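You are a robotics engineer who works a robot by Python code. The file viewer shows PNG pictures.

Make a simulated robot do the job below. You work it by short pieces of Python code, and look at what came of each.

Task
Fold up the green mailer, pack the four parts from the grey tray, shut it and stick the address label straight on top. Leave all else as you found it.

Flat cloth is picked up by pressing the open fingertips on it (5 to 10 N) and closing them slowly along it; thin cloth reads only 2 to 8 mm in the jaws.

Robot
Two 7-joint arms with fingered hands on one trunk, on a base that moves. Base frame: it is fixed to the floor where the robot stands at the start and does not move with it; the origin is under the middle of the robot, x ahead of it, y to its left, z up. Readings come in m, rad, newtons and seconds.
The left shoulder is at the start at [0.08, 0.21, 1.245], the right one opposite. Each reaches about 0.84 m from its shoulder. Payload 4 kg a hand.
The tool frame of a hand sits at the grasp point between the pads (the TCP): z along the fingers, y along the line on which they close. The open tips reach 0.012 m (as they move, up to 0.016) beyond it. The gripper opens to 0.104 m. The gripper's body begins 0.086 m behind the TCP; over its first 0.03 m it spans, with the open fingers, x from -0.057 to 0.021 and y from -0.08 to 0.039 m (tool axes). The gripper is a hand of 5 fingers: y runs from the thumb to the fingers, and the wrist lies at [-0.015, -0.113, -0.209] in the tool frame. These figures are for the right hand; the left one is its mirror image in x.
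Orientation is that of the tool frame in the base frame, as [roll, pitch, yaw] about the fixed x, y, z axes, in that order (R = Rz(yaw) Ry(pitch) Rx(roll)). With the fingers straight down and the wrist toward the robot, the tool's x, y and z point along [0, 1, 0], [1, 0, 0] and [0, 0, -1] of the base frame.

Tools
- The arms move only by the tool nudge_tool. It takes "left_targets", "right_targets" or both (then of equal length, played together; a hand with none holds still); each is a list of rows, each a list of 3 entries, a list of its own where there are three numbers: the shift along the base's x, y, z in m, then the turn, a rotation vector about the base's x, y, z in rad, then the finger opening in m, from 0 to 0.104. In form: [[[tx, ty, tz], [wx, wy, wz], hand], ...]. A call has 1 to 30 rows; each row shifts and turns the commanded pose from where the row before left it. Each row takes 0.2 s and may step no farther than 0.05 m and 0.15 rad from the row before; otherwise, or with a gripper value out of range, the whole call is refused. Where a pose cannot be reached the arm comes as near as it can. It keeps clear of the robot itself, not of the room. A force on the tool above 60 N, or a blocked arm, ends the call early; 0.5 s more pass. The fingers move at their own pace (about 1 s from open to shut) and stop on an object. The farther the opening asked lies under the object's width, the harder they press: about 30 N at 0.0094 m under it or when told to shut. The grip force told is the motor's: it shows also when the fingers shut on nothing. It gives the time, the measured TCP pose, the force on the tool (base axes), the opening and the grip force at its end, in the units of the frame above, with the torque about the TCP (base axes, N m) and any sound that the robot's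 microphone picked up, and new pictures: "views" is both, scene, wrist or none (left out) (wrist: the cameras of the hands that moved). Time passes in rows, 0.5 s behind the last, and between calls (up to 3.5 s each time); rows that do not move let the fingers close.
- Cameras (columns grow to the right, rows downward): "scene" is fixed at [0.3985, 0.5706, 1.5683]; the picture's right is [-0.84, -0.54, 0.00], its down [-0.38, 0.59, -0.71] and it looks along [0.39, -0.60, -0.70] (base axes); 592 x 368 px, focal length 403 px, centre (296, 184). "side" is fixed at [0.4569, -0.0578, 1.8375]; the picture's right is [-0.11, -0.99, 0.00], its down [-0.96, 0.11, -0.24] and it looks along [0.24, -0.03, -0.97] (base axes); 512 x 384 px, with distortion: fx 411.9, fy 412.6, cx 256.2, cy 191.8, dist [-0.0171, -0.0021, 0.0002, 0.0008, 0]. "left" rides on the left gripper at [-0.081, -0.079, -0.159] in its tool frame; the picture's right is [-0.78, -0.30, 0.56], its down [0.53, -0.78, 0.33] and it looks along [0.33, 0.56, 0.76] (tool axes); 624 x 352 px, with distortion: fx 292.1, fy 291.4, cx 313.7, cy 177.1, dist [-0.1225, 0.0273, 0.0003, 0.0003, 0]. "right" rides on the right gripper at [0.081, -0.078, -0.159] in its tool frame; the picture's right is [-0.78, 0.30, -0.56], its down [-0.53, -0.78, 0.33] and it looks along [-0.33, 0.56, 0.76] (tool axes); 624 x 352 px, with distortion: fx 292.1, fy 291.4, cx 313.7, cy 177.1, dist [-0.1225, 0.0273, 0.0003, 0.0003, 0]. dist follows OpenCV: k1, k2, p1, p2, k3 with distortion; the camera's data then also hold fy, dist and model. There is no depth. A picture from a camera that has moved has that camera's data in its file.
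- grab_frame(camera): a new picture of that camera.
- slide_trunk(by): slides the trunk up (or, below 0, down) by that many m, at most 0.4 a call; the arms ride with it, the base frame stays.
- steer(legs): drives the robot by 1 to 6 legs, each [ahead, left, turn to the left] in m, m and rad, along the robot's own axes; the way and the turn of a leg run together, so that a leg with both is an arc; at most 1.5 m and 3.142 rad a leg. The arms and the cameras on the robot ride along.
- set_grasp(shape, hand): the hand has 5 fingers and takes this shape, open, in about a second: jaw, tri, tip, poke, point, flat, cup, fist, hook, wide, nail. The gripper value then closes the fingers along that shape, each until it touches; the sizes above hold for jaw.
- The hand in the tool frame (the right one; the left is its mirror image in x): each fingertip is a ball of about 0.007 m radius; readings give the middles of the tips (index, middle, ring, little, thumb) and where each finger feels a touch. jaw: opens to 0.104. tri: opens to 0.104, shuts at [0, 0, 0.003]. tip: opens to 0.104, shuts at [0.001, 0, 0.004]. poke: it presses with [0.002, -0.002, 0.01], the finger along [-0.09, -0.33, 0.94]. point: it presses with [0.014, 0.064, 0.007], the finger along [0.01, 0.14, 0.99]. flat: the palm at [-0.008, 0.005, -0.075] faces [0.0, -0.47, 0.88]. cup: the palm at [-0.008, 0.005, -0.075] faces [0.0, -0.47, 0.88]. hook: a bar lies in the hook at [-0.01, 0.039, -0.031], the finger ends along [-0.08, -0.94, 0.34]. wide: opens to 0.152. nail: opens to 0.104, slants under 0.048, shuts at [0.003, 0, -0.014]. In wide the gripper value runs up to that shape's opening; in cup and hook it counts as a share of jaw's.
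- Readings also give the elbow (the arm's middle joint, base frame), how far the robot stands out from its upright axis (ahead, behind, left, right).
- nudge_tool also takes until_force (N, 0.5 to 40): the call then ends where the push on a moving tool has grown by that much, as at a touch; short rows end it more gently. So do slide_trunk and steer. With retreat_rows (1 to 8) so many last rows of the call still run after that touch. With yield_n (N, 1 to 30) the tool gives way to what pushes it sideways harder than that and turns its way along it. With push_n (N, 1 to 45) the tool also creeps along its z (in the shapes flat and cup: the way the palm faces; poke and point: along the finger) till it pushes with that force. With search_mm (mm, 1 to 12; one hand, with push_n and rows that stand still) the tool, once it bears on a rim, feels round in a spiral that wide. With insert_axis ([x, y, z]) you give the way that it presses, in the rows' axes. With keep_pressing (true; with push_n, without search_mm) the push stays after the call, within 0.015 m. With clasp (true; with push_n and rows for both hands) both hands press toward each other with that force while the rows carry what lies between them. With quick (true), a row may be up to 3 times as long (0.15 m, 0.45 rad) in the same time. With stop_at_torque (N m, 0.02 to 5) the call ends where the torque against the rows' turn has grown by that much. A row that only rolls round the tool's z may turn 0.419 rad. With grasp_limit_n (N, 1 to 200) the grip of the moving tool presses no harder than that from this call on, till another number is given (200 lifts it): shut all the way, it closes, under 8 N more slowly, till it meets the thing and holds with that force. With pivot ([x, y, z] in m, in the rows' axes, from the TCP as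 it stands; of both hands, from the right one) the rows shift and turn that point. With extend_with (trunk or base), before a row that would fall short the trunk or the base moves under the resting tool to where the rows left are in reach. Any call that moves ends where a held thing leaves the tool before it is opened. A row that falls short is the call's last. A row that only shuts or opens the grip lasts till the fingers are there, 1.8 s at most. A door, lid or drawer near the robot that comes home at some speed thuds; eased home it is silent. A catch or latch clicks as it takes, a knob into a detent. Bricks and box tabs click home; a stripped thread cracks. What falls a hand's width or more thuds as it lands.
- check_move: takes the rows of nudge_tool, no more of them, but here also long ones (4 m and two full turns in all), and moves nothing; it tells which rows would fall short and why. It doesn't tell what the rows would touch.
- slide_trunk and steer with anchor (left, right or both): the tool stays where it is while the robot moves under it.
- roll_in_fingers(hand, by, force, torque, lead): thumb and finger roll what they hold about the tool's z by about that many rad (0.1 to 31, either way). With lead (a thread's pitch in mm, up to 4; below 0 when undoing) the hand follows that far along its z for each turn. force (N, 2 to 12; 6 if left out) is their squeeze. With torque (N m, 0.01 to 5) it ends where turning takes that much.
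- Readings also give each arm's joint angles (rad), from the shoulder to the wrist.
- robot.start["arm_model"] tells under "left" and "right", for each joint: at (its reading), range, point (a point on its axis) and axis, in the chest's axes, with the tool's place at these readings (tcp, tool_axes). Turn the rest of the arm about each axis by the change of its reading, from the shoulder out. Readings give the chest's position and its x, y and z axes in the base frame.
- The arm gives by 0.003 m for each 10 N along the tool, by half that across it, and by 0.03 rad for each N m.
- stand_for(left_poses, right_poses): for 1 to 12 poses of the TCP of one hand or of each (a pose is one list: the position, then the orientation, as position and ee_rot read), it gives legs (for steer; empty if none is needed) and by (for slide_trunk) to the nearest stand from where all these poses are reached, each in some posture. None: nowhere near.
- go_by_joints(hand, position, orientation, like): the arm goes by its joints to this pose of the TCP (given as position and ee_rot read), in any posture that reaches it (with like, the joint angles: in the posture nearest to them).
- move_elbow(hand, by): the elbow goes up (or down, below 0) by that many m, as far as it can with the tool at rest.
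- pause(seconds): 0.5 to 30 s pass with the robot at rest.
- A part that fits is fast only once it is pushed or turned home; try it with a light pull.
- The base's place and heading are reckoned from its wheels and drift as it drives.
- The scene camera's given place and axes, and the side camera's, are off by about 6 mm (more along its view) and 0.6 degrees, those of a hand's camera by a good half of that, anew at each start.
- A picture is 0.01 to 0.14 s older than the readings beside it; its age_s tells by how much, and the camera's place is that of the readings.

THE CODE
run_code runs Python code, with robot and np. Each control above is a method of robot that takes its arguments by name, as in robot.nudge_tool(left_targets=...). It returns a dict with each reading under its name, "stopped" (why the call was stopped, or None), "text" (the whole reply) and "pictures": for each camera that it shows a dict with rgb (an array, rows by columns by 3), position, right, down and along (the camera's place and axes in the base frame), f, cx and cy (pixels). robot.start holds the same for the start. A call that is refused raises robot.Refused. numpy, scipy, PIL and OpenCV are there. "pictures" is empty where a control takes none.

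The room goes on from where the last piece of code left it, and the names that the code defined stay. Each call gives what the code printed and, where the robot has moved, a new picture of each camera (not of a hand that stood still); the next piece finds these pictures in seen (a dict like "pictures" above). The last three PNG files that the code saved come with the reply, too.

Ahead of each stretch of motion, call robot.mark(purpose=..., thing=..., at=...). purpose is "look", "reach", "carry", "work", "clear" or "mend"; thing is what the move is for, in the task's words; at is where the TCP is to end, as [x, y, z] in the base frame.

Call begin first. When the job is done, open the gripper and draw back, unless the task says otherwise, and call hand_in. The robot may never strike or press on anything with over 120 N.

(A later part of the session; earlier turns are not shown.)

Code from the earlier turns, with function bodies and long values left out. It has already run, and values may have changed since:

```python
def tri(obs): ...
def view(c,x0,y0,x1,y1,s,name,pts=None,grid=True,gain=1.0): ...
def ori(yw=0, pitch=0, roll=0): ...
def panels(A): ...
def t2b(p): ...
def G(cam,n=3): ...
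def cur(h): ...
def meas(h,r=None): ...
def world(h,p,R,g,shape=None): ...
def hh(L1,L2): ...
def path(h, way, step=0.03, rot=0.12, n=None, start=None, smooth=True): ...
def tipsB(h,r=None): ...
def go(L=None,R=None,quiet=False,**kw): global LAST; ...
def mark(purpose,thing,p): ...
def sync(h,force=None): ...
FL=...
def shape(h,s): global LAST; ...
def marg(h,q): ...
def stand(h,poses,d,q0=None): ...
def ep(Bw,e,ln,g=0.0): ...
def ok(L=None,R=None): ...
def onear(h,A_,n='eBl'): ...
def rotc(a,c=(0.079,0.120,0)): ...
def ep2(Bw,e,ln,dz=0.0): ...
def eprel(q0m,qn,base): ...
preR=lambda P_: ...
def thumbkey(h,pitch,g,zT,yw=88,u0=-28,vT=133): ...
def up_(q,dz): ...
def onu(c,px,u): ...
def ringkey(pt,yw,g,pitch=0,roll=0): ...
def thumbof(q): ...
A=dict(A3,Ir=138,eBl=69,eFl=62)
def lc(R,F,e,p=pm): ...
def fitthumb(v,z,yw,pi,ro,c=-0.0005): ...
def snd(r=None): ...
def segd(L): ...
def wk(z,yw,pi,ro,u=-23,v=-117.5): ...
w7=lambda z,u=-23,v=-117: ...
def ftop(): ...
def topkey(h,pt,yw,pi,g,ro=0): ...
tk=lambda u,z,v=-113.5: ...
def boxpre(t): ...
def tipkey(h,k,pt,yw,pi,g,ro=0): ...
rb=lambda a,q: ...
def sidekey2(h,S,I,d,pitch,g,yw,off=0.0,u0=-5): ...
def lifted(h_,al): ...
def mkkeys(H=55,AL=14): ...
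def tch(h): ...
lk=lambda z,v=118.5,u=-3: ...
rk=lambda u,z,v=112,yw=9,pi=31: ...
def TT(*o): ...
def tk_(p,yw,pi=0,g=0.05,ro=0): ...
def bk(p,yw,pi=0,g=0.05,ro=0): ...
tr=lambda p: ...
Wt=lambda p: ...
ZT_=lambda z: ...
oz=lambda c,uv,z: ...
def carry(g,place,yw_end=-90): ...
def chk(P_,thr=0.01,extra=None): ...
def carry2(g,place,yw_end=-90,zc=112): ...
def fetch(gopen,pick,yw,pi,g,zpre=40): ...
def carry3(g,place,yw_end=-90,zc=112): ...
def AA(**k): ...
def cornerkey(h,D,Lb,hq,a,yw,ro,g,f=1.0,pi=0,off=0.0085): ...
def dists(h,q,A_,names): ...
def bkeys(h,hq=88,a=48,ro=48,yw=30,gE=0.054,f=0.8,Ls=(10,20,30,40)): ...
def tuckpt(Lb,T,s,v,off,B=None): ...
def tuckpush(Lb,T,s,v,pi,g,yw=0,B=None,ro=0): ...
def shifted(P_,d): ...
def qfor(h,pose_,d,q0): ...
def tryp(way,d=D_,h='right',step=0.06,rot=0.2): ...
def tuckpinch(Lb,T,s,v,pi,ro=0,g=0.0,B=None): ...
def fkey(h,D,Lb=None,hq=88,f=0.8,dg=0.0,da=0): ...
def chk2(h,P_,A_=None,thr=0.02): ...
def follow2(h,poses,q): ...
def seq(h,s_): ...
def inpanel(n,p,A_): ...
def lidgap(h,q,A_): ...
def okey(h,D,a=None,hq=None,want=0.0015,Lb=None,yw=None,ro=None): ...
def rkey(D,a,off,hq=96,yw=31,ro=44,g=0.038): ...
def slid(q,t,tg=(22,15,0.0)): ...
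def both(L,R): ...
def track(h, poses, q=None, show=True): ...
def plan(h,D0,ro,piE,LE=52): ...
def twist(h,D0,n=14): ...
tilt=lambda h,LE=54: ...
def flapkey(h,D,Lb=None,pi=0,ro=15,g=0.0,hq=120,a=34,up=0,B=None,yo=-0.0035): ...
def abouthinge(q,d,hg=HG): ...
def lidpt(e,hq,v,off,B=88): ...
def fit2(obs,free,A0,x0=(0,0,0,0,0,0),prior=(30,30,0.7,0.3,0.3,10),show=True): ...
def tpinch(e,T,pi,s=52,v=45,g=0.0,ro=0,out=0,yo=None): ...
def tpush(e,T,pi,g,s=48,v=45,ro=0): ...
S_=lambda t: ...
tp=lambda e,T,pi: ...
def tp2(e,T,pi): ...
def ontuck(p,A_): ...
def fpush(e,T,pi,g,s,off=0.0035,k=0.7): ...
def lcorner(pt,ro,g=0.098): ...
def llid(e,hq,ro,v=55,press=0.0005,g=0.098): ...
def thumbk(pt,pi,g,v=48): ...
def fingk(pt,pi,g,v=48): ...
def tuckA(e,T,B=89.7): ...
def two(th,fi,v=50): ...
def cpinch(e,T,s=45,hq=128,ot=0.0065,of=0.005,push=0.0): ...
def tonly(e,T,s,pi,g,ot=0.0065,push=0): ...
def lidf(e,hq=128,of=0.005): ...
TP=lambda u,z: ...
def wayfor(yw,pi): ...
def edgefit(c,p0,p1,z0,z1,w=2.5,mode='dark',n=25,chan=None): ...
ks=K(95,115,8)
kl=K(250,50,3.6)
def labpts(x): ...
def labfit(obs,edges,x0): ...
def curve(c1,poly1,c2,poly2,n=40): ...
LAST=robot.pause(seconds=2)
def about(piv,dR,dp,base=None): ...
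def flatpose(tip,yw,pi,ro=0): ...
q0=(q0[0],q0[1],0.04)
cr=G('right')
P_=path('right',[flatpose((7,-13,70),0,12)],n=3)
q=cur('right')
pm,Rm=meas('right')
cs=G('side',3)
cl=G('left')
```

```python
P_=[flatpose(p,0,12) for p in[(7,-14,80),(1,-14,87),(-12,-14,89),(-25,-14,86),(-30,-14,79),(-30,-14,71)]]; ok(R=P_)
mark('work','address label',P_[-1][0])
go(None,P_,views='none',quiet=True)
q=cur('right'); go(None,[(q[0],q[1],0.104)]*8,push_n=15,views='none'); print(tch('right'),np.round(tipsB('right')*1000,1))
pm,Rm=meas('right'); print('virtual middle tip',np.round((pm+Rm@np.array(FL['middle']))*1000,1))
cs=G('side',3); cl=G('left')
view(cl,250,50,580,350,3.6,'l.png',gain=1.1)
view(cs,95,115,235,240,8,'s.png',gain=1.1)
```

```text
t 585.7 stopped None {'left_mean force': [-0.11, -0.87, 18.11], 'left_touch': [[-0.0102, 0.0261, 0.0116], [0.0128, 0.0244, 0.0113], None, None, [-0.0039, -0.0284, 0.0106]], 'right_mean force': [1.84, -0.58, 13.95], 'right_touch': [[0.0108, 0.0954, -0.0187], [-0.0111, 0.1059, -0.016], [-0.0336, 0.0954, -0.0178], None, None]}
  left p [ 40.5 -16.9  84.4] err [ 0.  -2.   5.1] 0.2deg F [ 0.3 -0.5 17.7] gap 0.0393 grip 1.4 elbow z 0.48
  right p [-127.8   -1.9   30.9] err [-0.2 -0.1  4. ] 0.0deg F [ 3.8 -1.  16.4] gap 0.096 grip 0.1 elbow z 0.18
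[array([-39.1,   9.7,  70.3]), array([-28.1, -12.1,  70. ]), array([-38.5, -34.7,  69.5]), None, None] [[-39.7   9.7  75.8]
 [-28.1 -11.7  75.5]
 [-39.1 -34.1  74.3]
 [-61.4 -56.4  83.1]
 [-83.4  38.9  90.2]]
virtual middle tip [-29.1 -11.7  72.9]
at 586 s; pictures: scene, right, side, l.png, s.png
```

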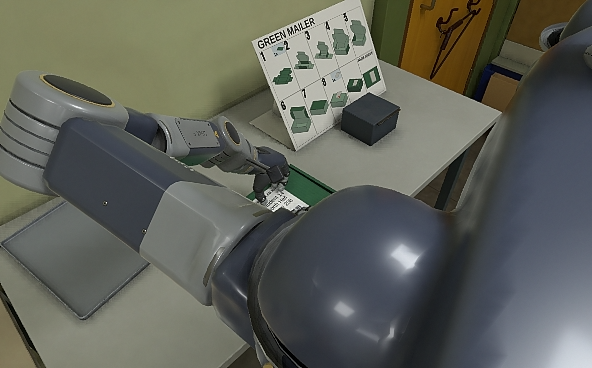

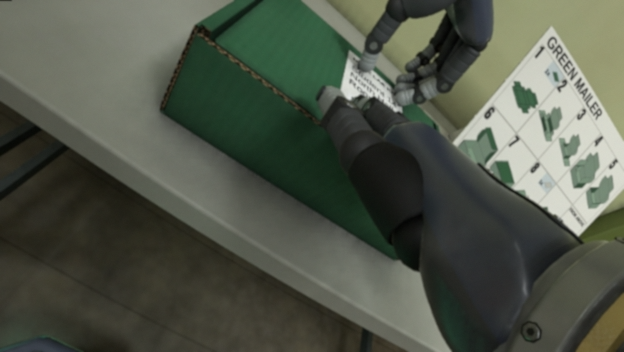

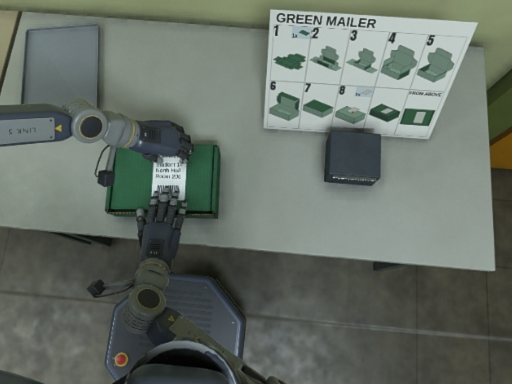

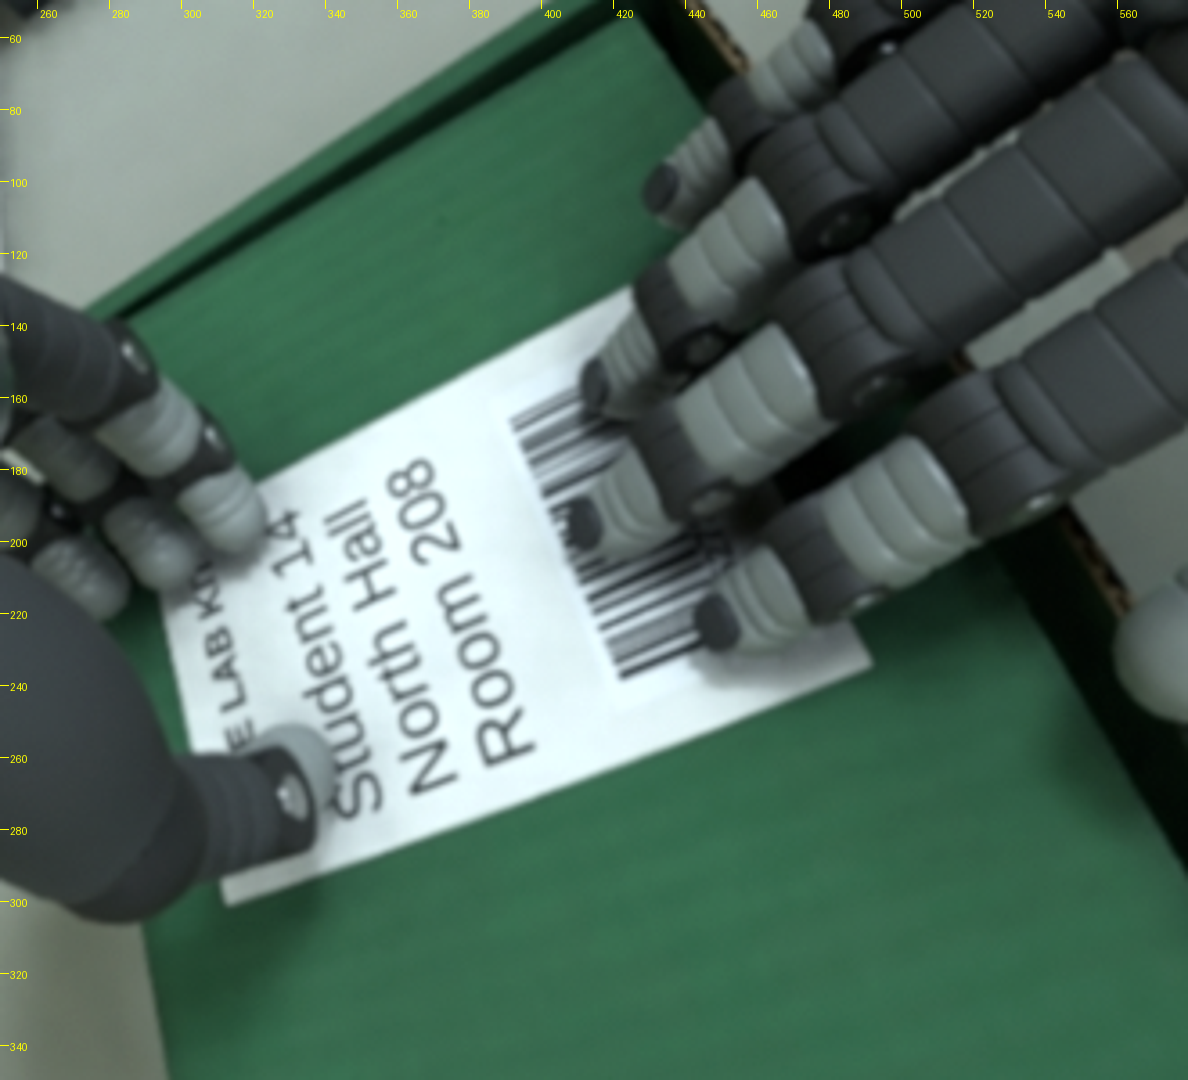

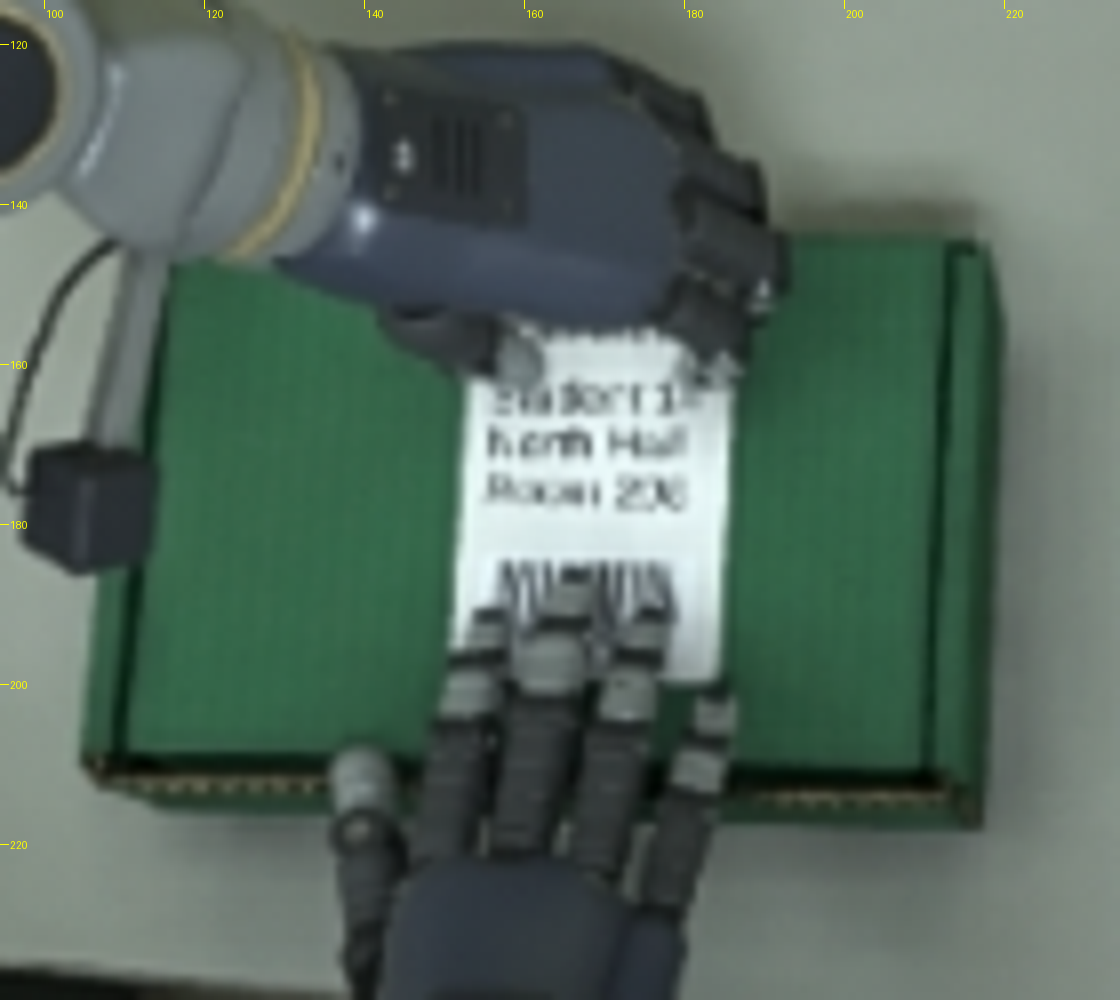

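```python
sync('left')
PLn=[bk(p,-84,0,g) for p,g in[((41,-16,90),0.04),((42,-8,99),0.04),((44,20,103),0.034),((46,52,102),0.027),((47,76,98),0.022),((47,84,93),0.02),((47,84,90),0.02),((47,84,90),0.02),((47,84,90),0.02)]]
P_=[flatpose(p,0,12) for p in[(-30,-13,76),(-30,-14,84),(-26,-14,91),(-15,-14,95),(3,-14,96),(24,-14,95),(42,-14,92),(51,-14,88),(53,-14,85)]]
for a,b in zip(PLn,P_): print(hh(world('right',*b,shape='flat'),world('left',*a)),end='; ')
print(both(PLn,P_)[0])
mark('reach','address label',P_[-1][0])
go(PLn,P_,views='none')
mark('work','green mailer',np.array([.047,.084,.084]))
q=cur('left'); go([(q[0]-[0,0,0.003],q[1],0.02)]*5,None,push_n=14,keep_pressing=True,views='none'); print(tch('left'))
cs=G('side',5); cl=G('left'); cr=G('right')
view(cl,250,0,624,300,3,'l.png',gain=1.0)
view(cs,95,115,235,240,8,'s.png',gain=1.1)
cs0,cl0=cs,cl
```

```text
middle-thumb 55; middle-index 57; middle-index 51; middle-index 52; index-index 46; index-index 36; index-index 28; index-index 26; index-index 27; every row is in reach
t 588.0 stopped None {'right_touch': [None, [-0.0104, 0.1064, -0.0143], None, None, None]}
  left p [47.2 88.8 86.4] err [ 0.2  4.8 -3.6] 0.4deg F [ 0.4  0.3 -0.3] gap 0.0182 grip 0.1 elbow z 0.48
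  right p [-50.6  -3.5  41.2] err [-4.3 -0.2 -3.3] 2.4deg F [-2.4  0.4  4.9] gap 0.0001 grip 0.1 elbow z 0.15
t 589.5 stopped None {'left_mean force': [-0.83, 1.17, 16.1], 'left_touch': [[-0.0096, 0.0179, 0.0115], [0.0131, 0.0135, 0.0106], None, None, [-0.0041, -0.0205, 0.0123]], 'right_mean force': [-0.56, 0.03, 3.66], 'right_touch': [None, [-0.0113, 0.1062, -0.0149], None, None, None]}
  left p [47.2 87.8 84.3] err [-0.2  0.1  4.8] 0.0deg F [-0.9  0.4 14.2] gap 0.0207 grip 0.1 elbow z 0.48
  right p [-51.   -3.2  40.8] err [-4.8  0.1 -3.7] 2.4deg F [-0.1  0.2  3.9] gap 0.0001 grip 0.1 elbow z 0.15
[array([39.5, 69.1, 72.6]), array([61.6, 75.8, 73.6]), None, None, array([ 41.1, 107.9,  72.1])]
at 590 s; pictures: scene, right, left, side, l.png, s.png
```

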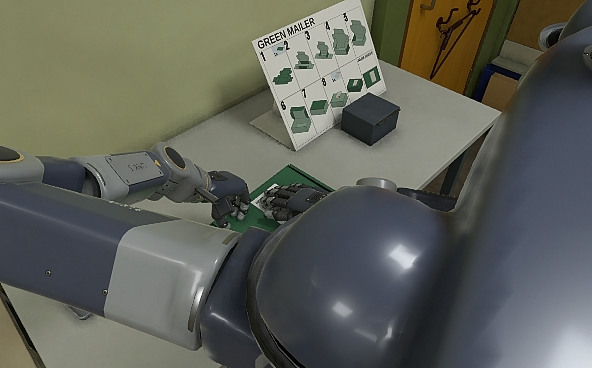

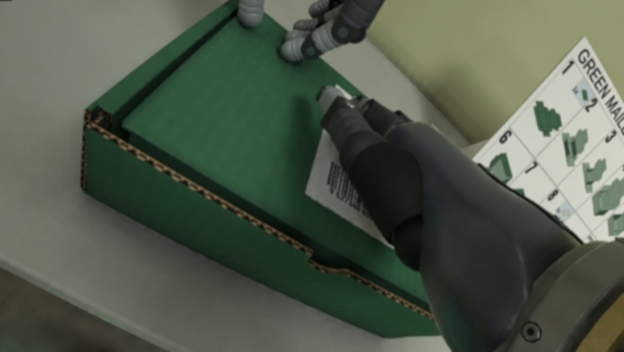

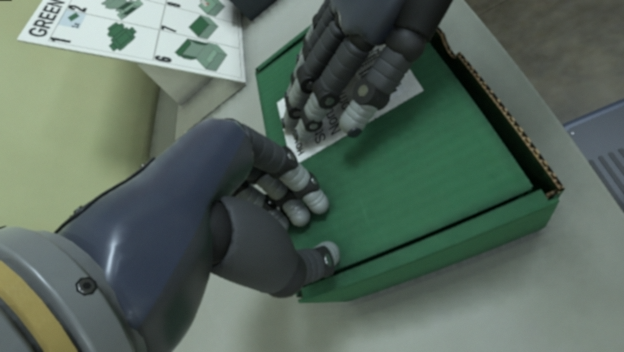

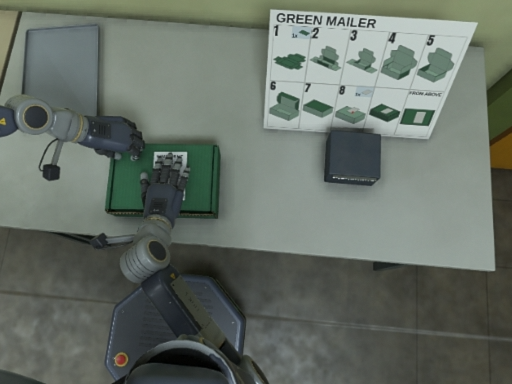

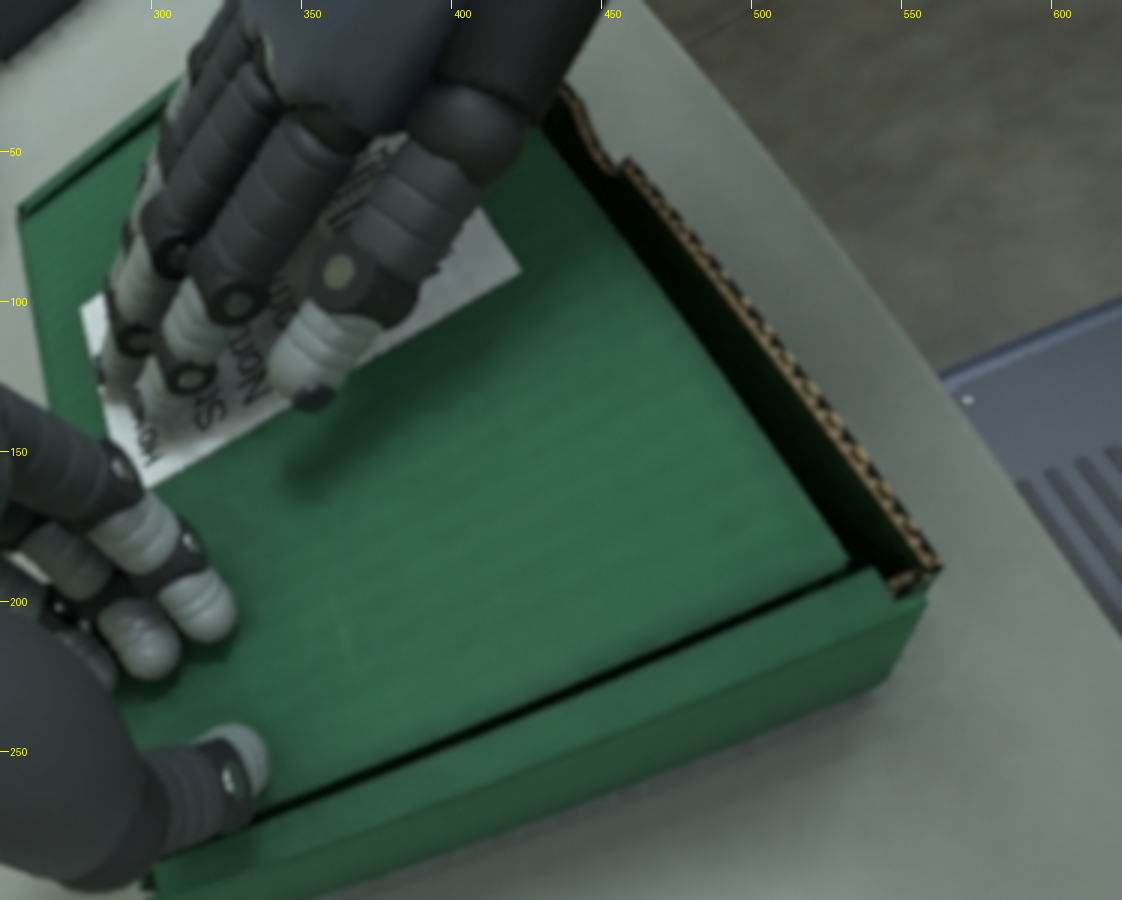

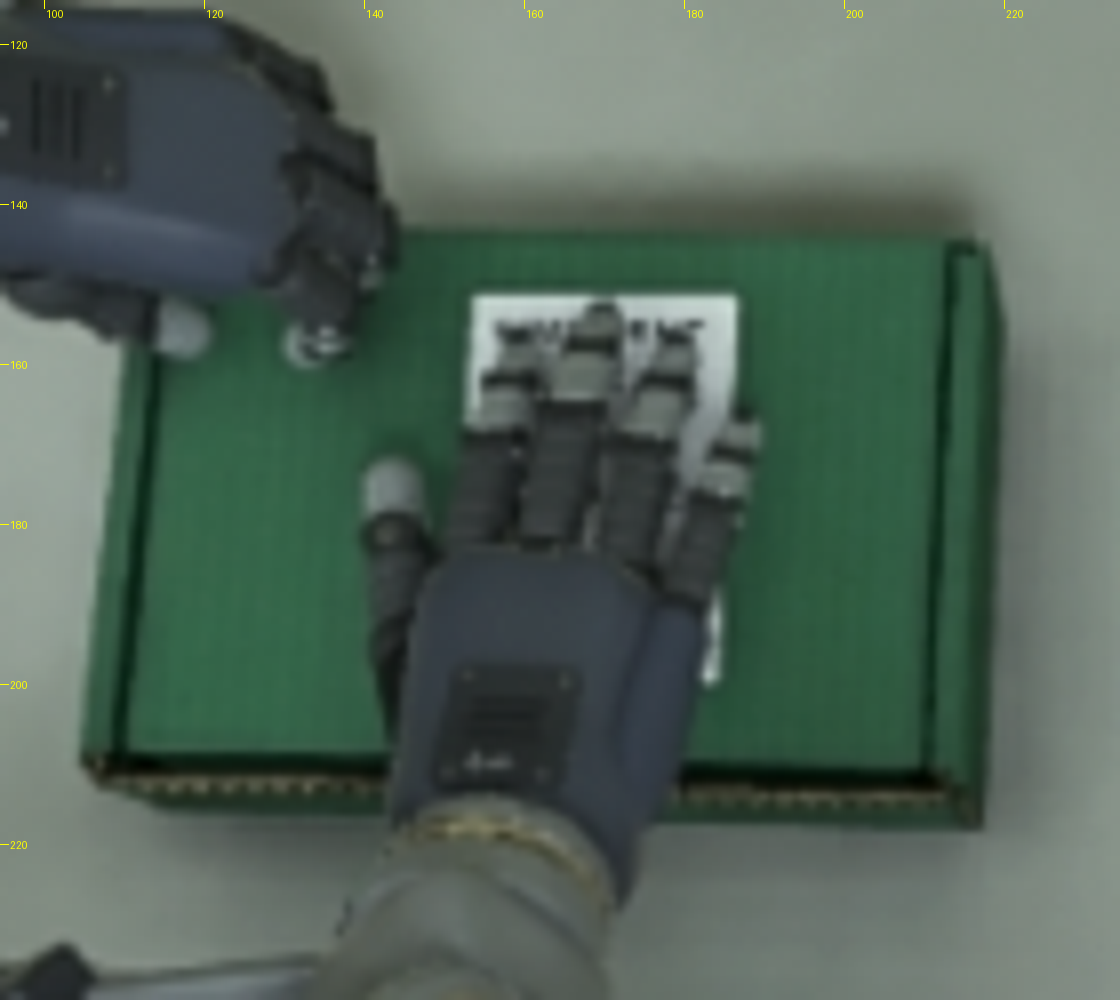

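```python
sync('right'); pc,Rc0=cur('right'); tp=(pc+Rc0@np.array(FL['middle']))*1000; print(np.round(tp,1))
mark('work','address label',flatpose((40,-14,76),0,16)[0])
P_=path('right',[flatpose((tp[0],tp[1],tp[2]-3),0,16)],n=3); P_+=[P_[-1]]*4
go(None,P_,push_n=11,views='none'); print(tch('right'))
pc,Rc0=cur('right')
P_=[(pc+[0,0,0.003],Rc0,0.104)]*3+[(pc+[-d/1000,0,0.003],Rc0,0.104) for d in(3,7,11,14)]
go(None,P_,push_n=5,views='none'); print(tch('right'),np.round(tipsB('right')*1000,1))
cs=G('side',5); cl=G('left')
view(cl,250,0,624,300,3,'l.png',gain=1.0)
view(cs,95,115,235,240,8,'s.png',gain=1.1)
for c in(cs0,cs): print(edgefit(c,ks(475,295),ks(570,296),74.5,74.5,w=1.6,mode='edge'),edgefit(c,ks(640,296),ks(735,297),74.5,74.5,w=1.6,mode='edge'),edgefit(c,ks(450,230),ks(940,240),75,75,mode='edge',chan=(1,-1,0)))
```

```text
[ 50.  -13.9  76. ]
t 591.4 stopped None {'left_mean force': [0.02, 0.57, 13.47], 'left_touch': [[-0.01, 0.0178, 0.0116], [0.0131, 0.0144, 0.0123], None, None, [-0.0039, -0.0221, 0.0118]], 'right_mean force': [-1.14, -0.39, 7.86], 'right_touch': [[0.0116, 0.0949, -0.0206], [-0.0109, 0.1065, -0.017], [-0.0327, 0.0973, -0.0197], None, None]}
  left p [47.2 85.8 84.7] err [-0.2 -1.9  5.2] 0.4deg F [-2.  -0.5 13.7] gap 0.0207 grip 0.0 elbow z 0.48
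  right p [-46.6  -2.   24.2] err [-0.5 -0.1  2.3] 0.0deg F [ 1.  -1.1 10.6] gap 0.0961 grip 0.0 elbow z 0.16
[array([38.4,  9.5, 71.3]), array([ 50.5, -13. ,  71.1]), array([ 41. , -34.8,  71. ]), None, None]
t 593.3 stopped None {'left_touch': [[-0.0104, 0.0168, 0.0116], [0.0123, 0.0157, 0.0109], None, None, [-0.0042, -0.0193, 0.0118]], 'right_touch': [None, [-0.0098, 0.1038, -0.0139], None, None, None]}
  left p [47.4 86.  84.5] err [-0.  -1.7  5. ] 0.4deg F [-0.1 -0.5 12.7] gap 0.0206 grip 0.0 elbow z 0.48
  right p [-59.5  -4.   31.4] err [-0.2 -0.1  1.4] 0.0deg F [ 0.2 -0.9  4.9] gap 0.0961 grip 0.1 elbow z 0.16
[None, array([ 36.4, -13.7,  73.5]), None, None, None] [[ 25.1   7.8  82.5]
 [ 36.6 -13.5  77.8]
 [ 27.5 -36.5  78.6]
 [  3.5 -59.   87.2]
 [-18.1  36.5  93.1]]
(array([61.5, 10.6, 74.5]), np.float64(1.33), 0.01) (array([ 62.5, -37.7,  74.5]), np.float64(1.24), 0.01) (array([ 81.1, -38.7,  75. ]), np.float64(0.3), 0.28)
(array([61.5, 10.6, 74.5]), np.float64(1.29), 0.01) (array([ 62.5, -37.7,  74.5]), np.float64(1.25), 0.01) (array([ 81.1, -38.7,  75. ]), np.float64(0.48), 0.25)
at 593 s; pictures: scene, right, side, l.png, s.png
```

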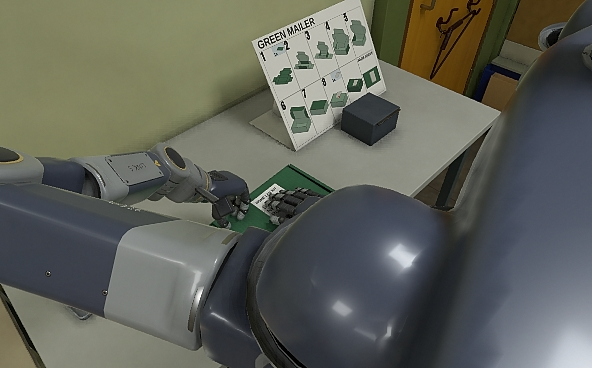

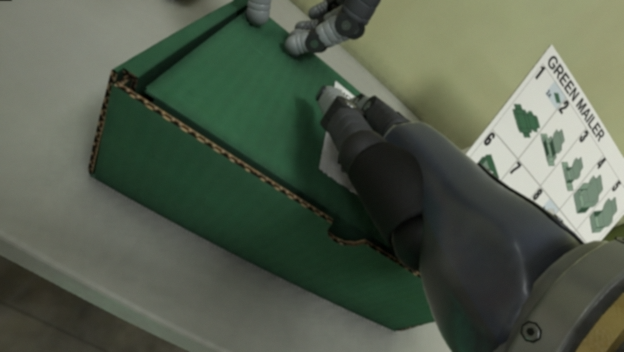

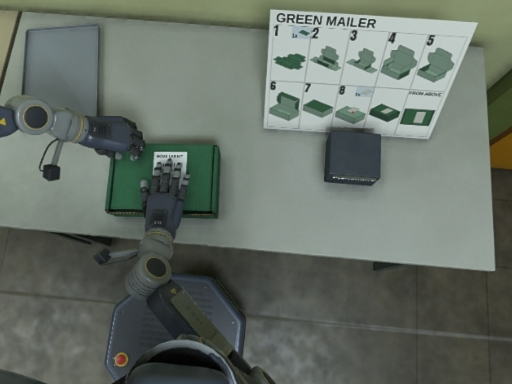

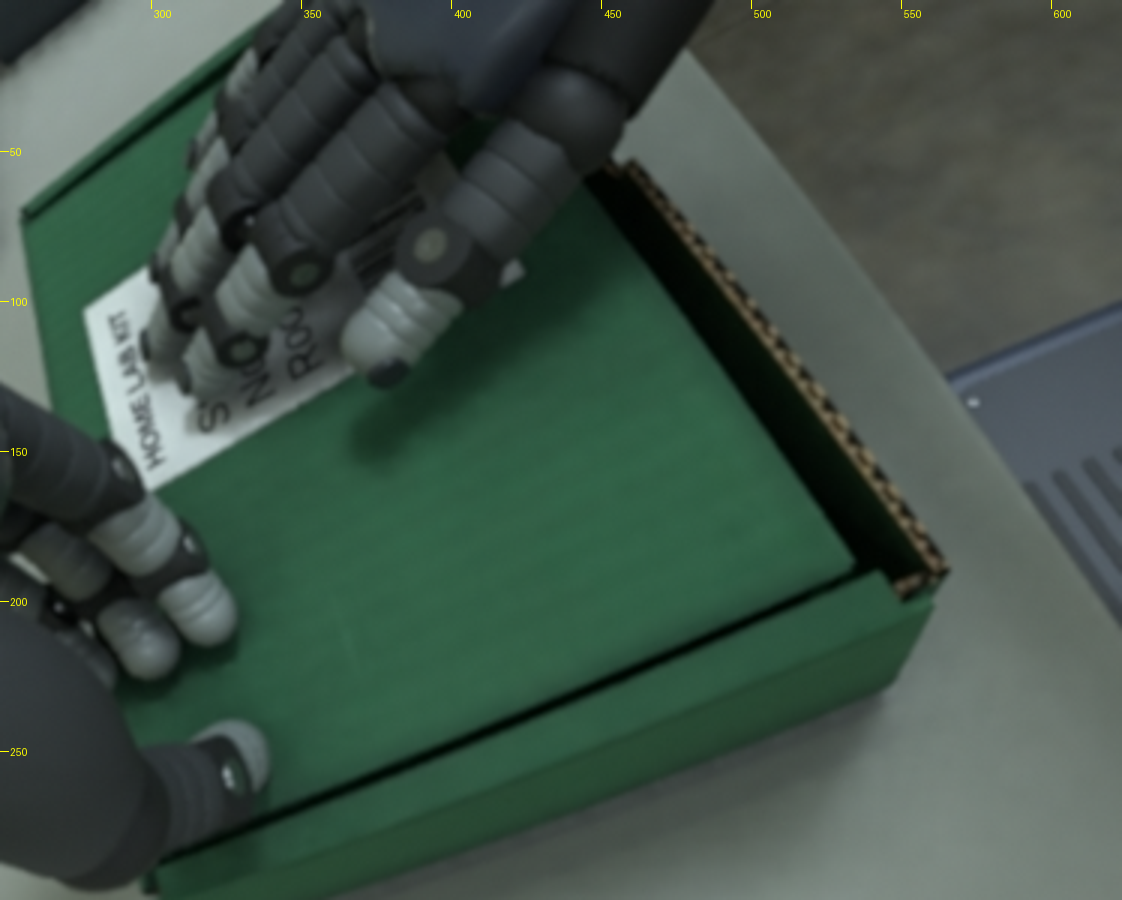

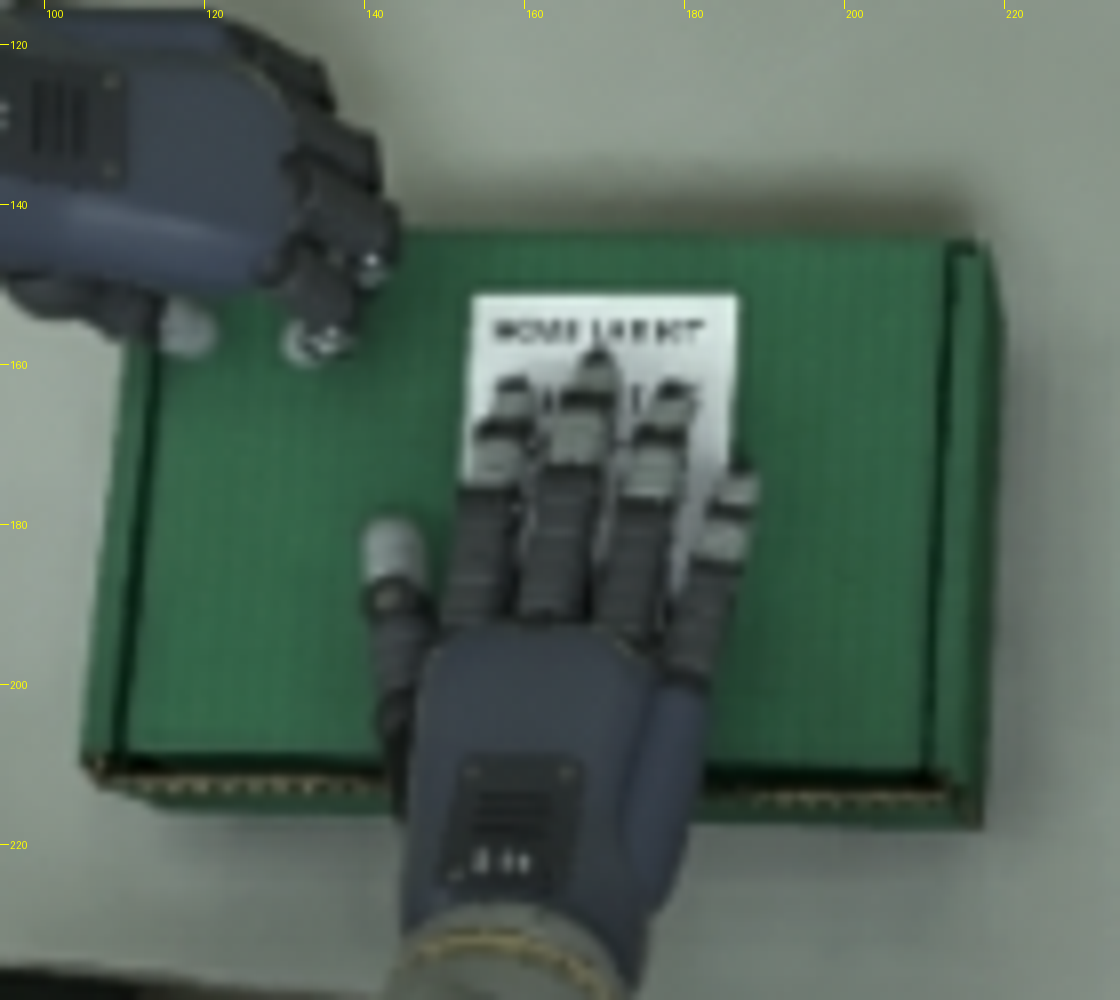

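```python
pc,Rc0=cur('right')
P_=[(pc+[-d/1000,0,-0.002],Rc0,0.104) for d in(0,1,4,8,12,16)]
mark('work','address label',P_[-1][0])
go(None,P_,push_n=8,views='none'); print(tch('right'),np.round(tipsB('right')*1000,1))
cs=G('side',5); cl=G('left')
view(cl,250,0,624,300,3,'l.png',gain=1.0)
for c in(cs0,cs): print(edgefit(c,ks(475,295),ks(570,296),74.5,74.5,w=1.6,mode='edge'),edgefit(c,ks(640,296),ks(735,297),74.5,74.5,w=1.6,mode='edge'),edgefit(c,ks(450,230),ks(940,240),75,75,mode='edge',chan=(1,-1,0)))
```

```text
t 595.0 stopped None {'left_touch': [[-0.0099, 0.0176, 0.0127], [0.0107, 0.0136, 0.0106], None, None, [-0.0043, -0.0201, 0.0125]], 'right_touch': [None, [-0.0109, 0.1051, -0.0162], [-0.0325, 0.0955, -0.0193], None, None]}
  left p [47.1 85.7 84.5] err [-0.3 -2.   5. ] 0.4deg F [-0.5 -0.5 14.3] gap 0.0209 grip 0.0 elbow z 0.48
  right p [-77.   -4.6  28.1] err [ 0.2 -0.1  1.6] 0.0deg F [ 2.7 -0.4  5.8] gap 0.0961 grip 0.0 elbow z 0.16
[None, array([ 19.4, -15.4,  72.9]), array([  9.4, -37. ,  73.3]), None, None] [[  7.6   7.2  79.4]
 [ 19.2 -15.5  77.4]
 [ 10.3 -37.5  79. ]
 [-14.1 -59.6  84. ]
 [-35.7  35.9  89.9]]
(array([61.5, 10.6, 74.5]), np.float64(1.33), 0.01) (array([ 62.5, -37.7,  74.5]), np.float64(1.24), 0.01) (array([ 81.1, -38.7,  75. ]), np.float64(0.3), 0.28)
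(array([61.5, 10.6, 74.5]), np.float64(1.29), 0.01) (array([ 62.5, -37.7,  74.5]), np.float64(1.27), 0.01) (array([ 81.1, -38.7,  75. ]), np.float64(0.19), 0.26)
at 595 s; pictures: scene, right, side, l.png
```

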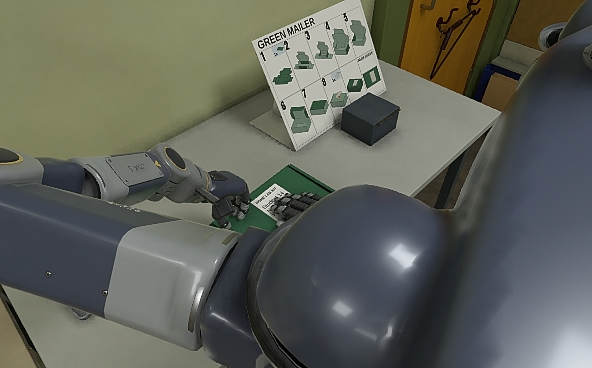

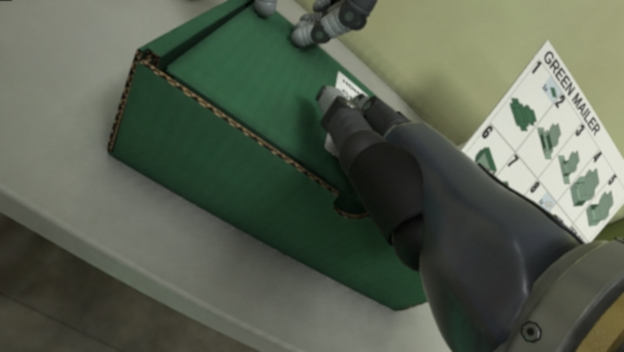

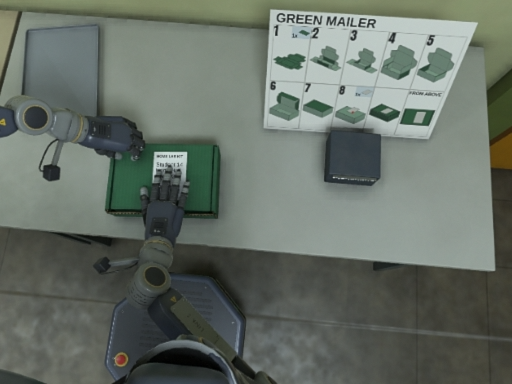

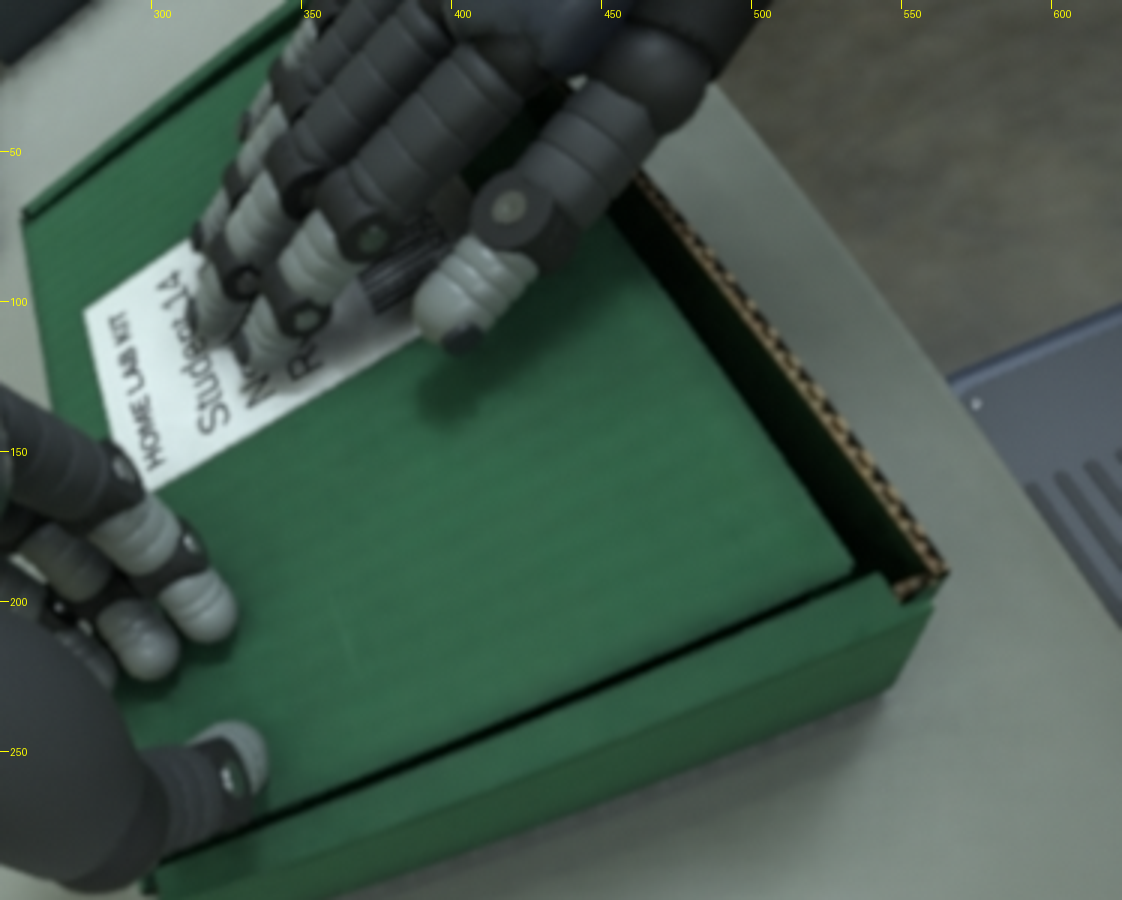

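```python
pc,Rc0=cur('right')
Rn=ori(0,19)
tp=(pc+Rc0@np.array(FL['middle']))*1000; print(np.round(tp,1))
P_=[flatpose((tp[0]-d,-14.5,tp[2]-1.0-0.03*d),0,16+min(3,d/5)) for d in(1,4,9,15,21,27,33,39,45,51,56,58,58)]
ok(R=P_)
mark('work','address label',P_[-1][0])
go(None,P_,push_n=10,views='none'); print(tch('right'),np.round(tipsB('right')*1000,1))
cs=G('side',5); cl=G('left')
view(cl,250,0,624,300,3,'l.png',gain=1.0)
view(cs,95,115,235,240,8,'s.png',gain=1.1)
for c in(cs0,cs): print(edgefit(c,ks(475,295),ks(735,297),74.5,74.5,w=1.6,mode='edge'),edgefit(c,ks(450,230),ks(940,240),75,75,mode='edge',chan=(1,-1,0)))
```

```text
[ 18.8 -15.1  74.2]
t 598.1 stopped None {'left_touch': [[-0.0104, 0.0186, 0.0129], [0.0131, 0.0151, 0.0106], None, None, [-0.003, -0.0215, 0.0117]], 'right_touch': [None, [-0.0112, 0.104, -0.0166], [-0.0333, 0.0957, -0.0178], None, None]}
  left p [46.8 85.7 84.4] err [-0.6 -1.9  4.9] 0.3deg F [-0.6 -0.2 13.9] gap 0.0222 grip 8.5 elbow z 0.48
  right p [-129.4   -3.2   21.7] err [ 0.1 -0.   1.9] 0.0deg F [ 2.8 -0.3  7. ] gap 0.0961 grip 0.2 elbow z 0.19
[None, array([-36.8, -15. ,  71.6]), array([-45.1, -37.1,  70. ]), None, None] [[-46.2   8.   78.1]
 [-36.1 -14.8  76.1]
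 [-45.2 -36.8  77.1]
 [-70.  -58.8  80.7]
 [-91.3  36.8  85.8]]
(array([ 61.8, -13.6,  74.5]), np.float64(1.21), 0.45) (array([ 81.1, -38.7,  75. ]), np.float64(0.3), 0.28)
(array([ 62. , -13.6,  74.5]), np.float64(1.18), 0.02) (array([ 81.1, -38.7,  75. ]), np.float64(0.27), 0.22)
at 598 s; pictures: scene, right, side, l.png, s.png
```

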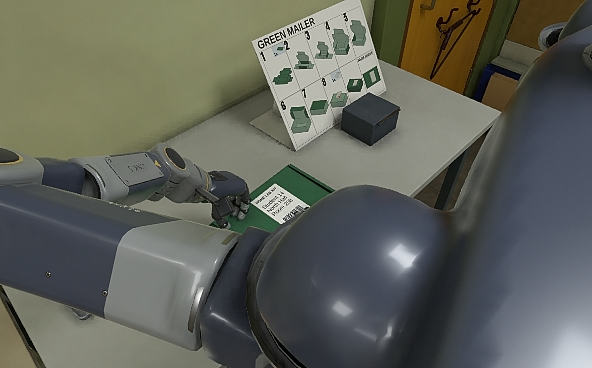

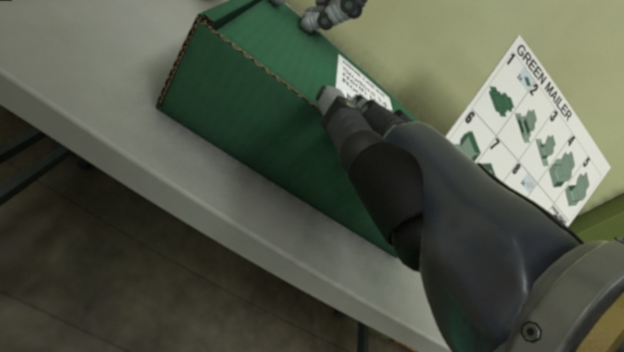

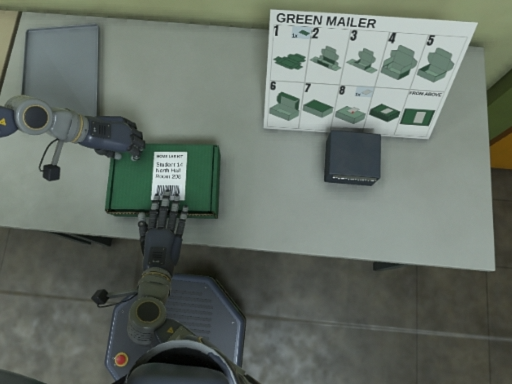

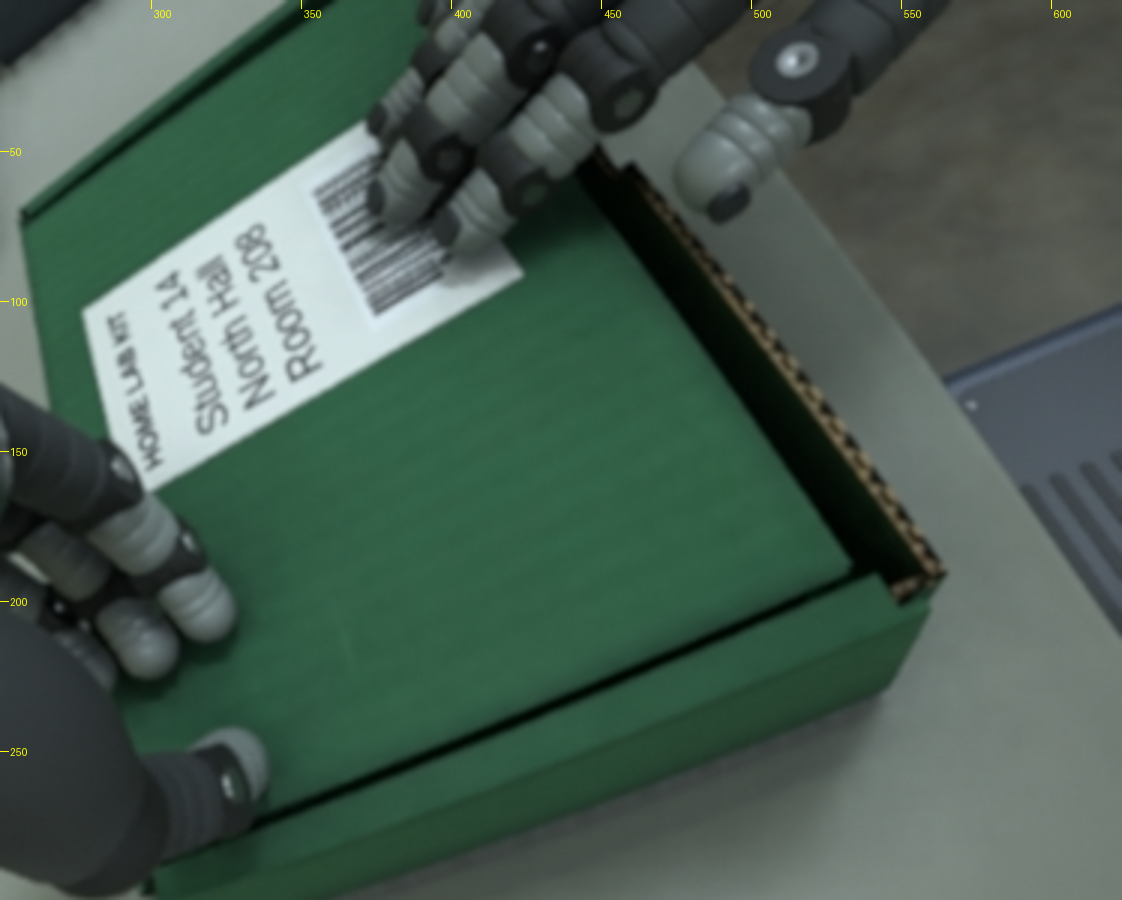

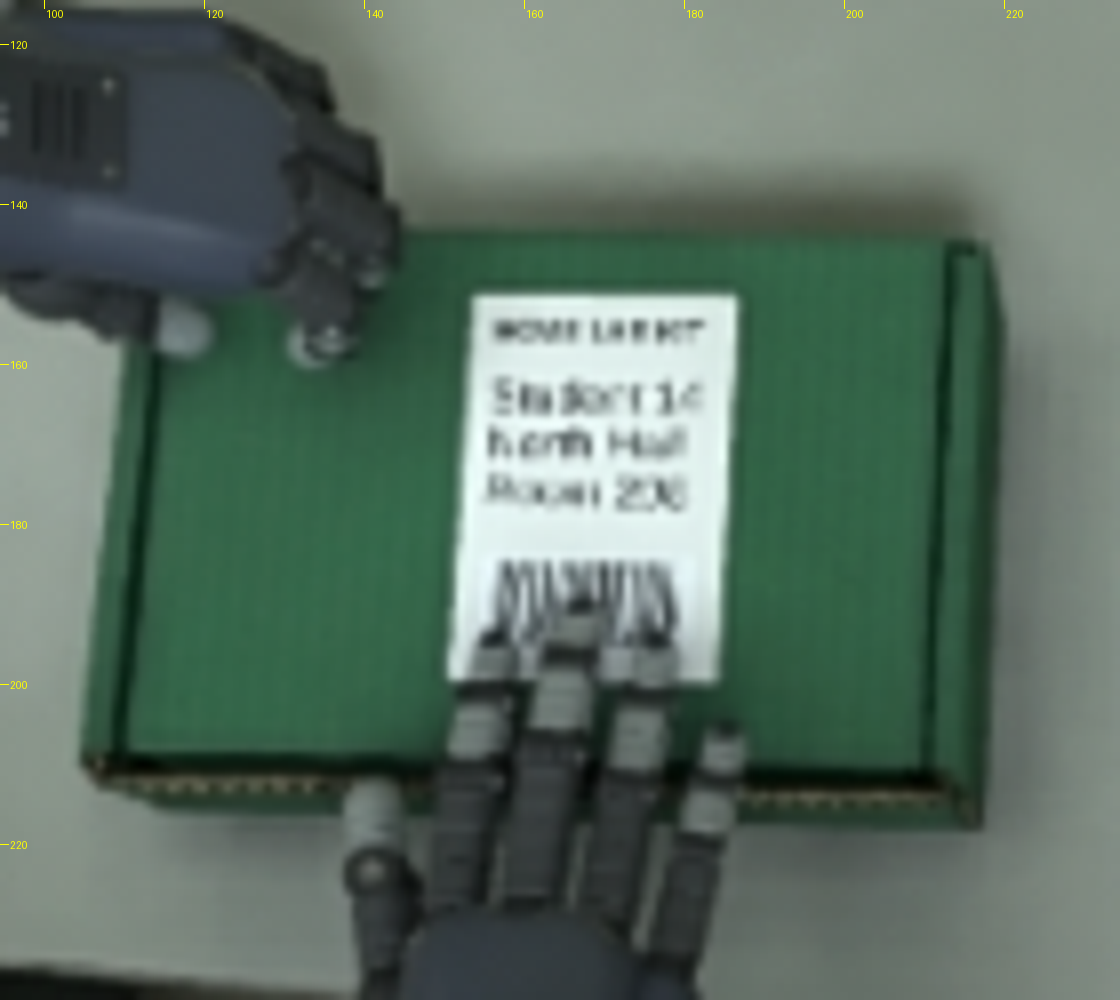

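```python
sync('left'); pl,Rl_=cur('left')
PLn=[(pl+np.array(d)/1000,Rl_,g) for d,g in[((0,0,8),0.02),((0,2,20),0.024),((0,8,34),0.034),((0,16,46),0.046)]]
P_=[flatpose(p,0,19) for p in[(-38,-14.5,79),(-38,-14.5,90),(-39,-17,103),(-41,-22,114)]]
print(both(PLn,P_)[0])
mark('clear','address label',P_[-1][0])
go(PLn,P_,views='none')
cs=G('side',5); cl=G('left',5); cr=G('right',5); cc=G('scene',3)
view(cl,270,0,600,300,3.6,'l.png',gain=1.0)
view(cr,100,20,420,300,3.6,'r.png',gain=1.3)
view(cs,95,115,235,240,8,'s.png',gain=1.1)
```

```text
every row is in reach
t 600.0 stopped None {}
  left p [ 45.6 103.7 123.8] err [-1.3  2.  -2.4] 0.5deg F [ 1.   0.  -0.5] gap 0.0456 grip 0.0 elbow z 0.51
  right p [-137.9  -11.8   59.4] err [-3.3 -0.5 -2.3] 1.5deg F [ 0.2 -0.7 -0.5] gap 0.0961 grip 0.0 elbow z 0.19
at 600 s; pictures: scene, right, left, side, l.png, r.png, s.png
```

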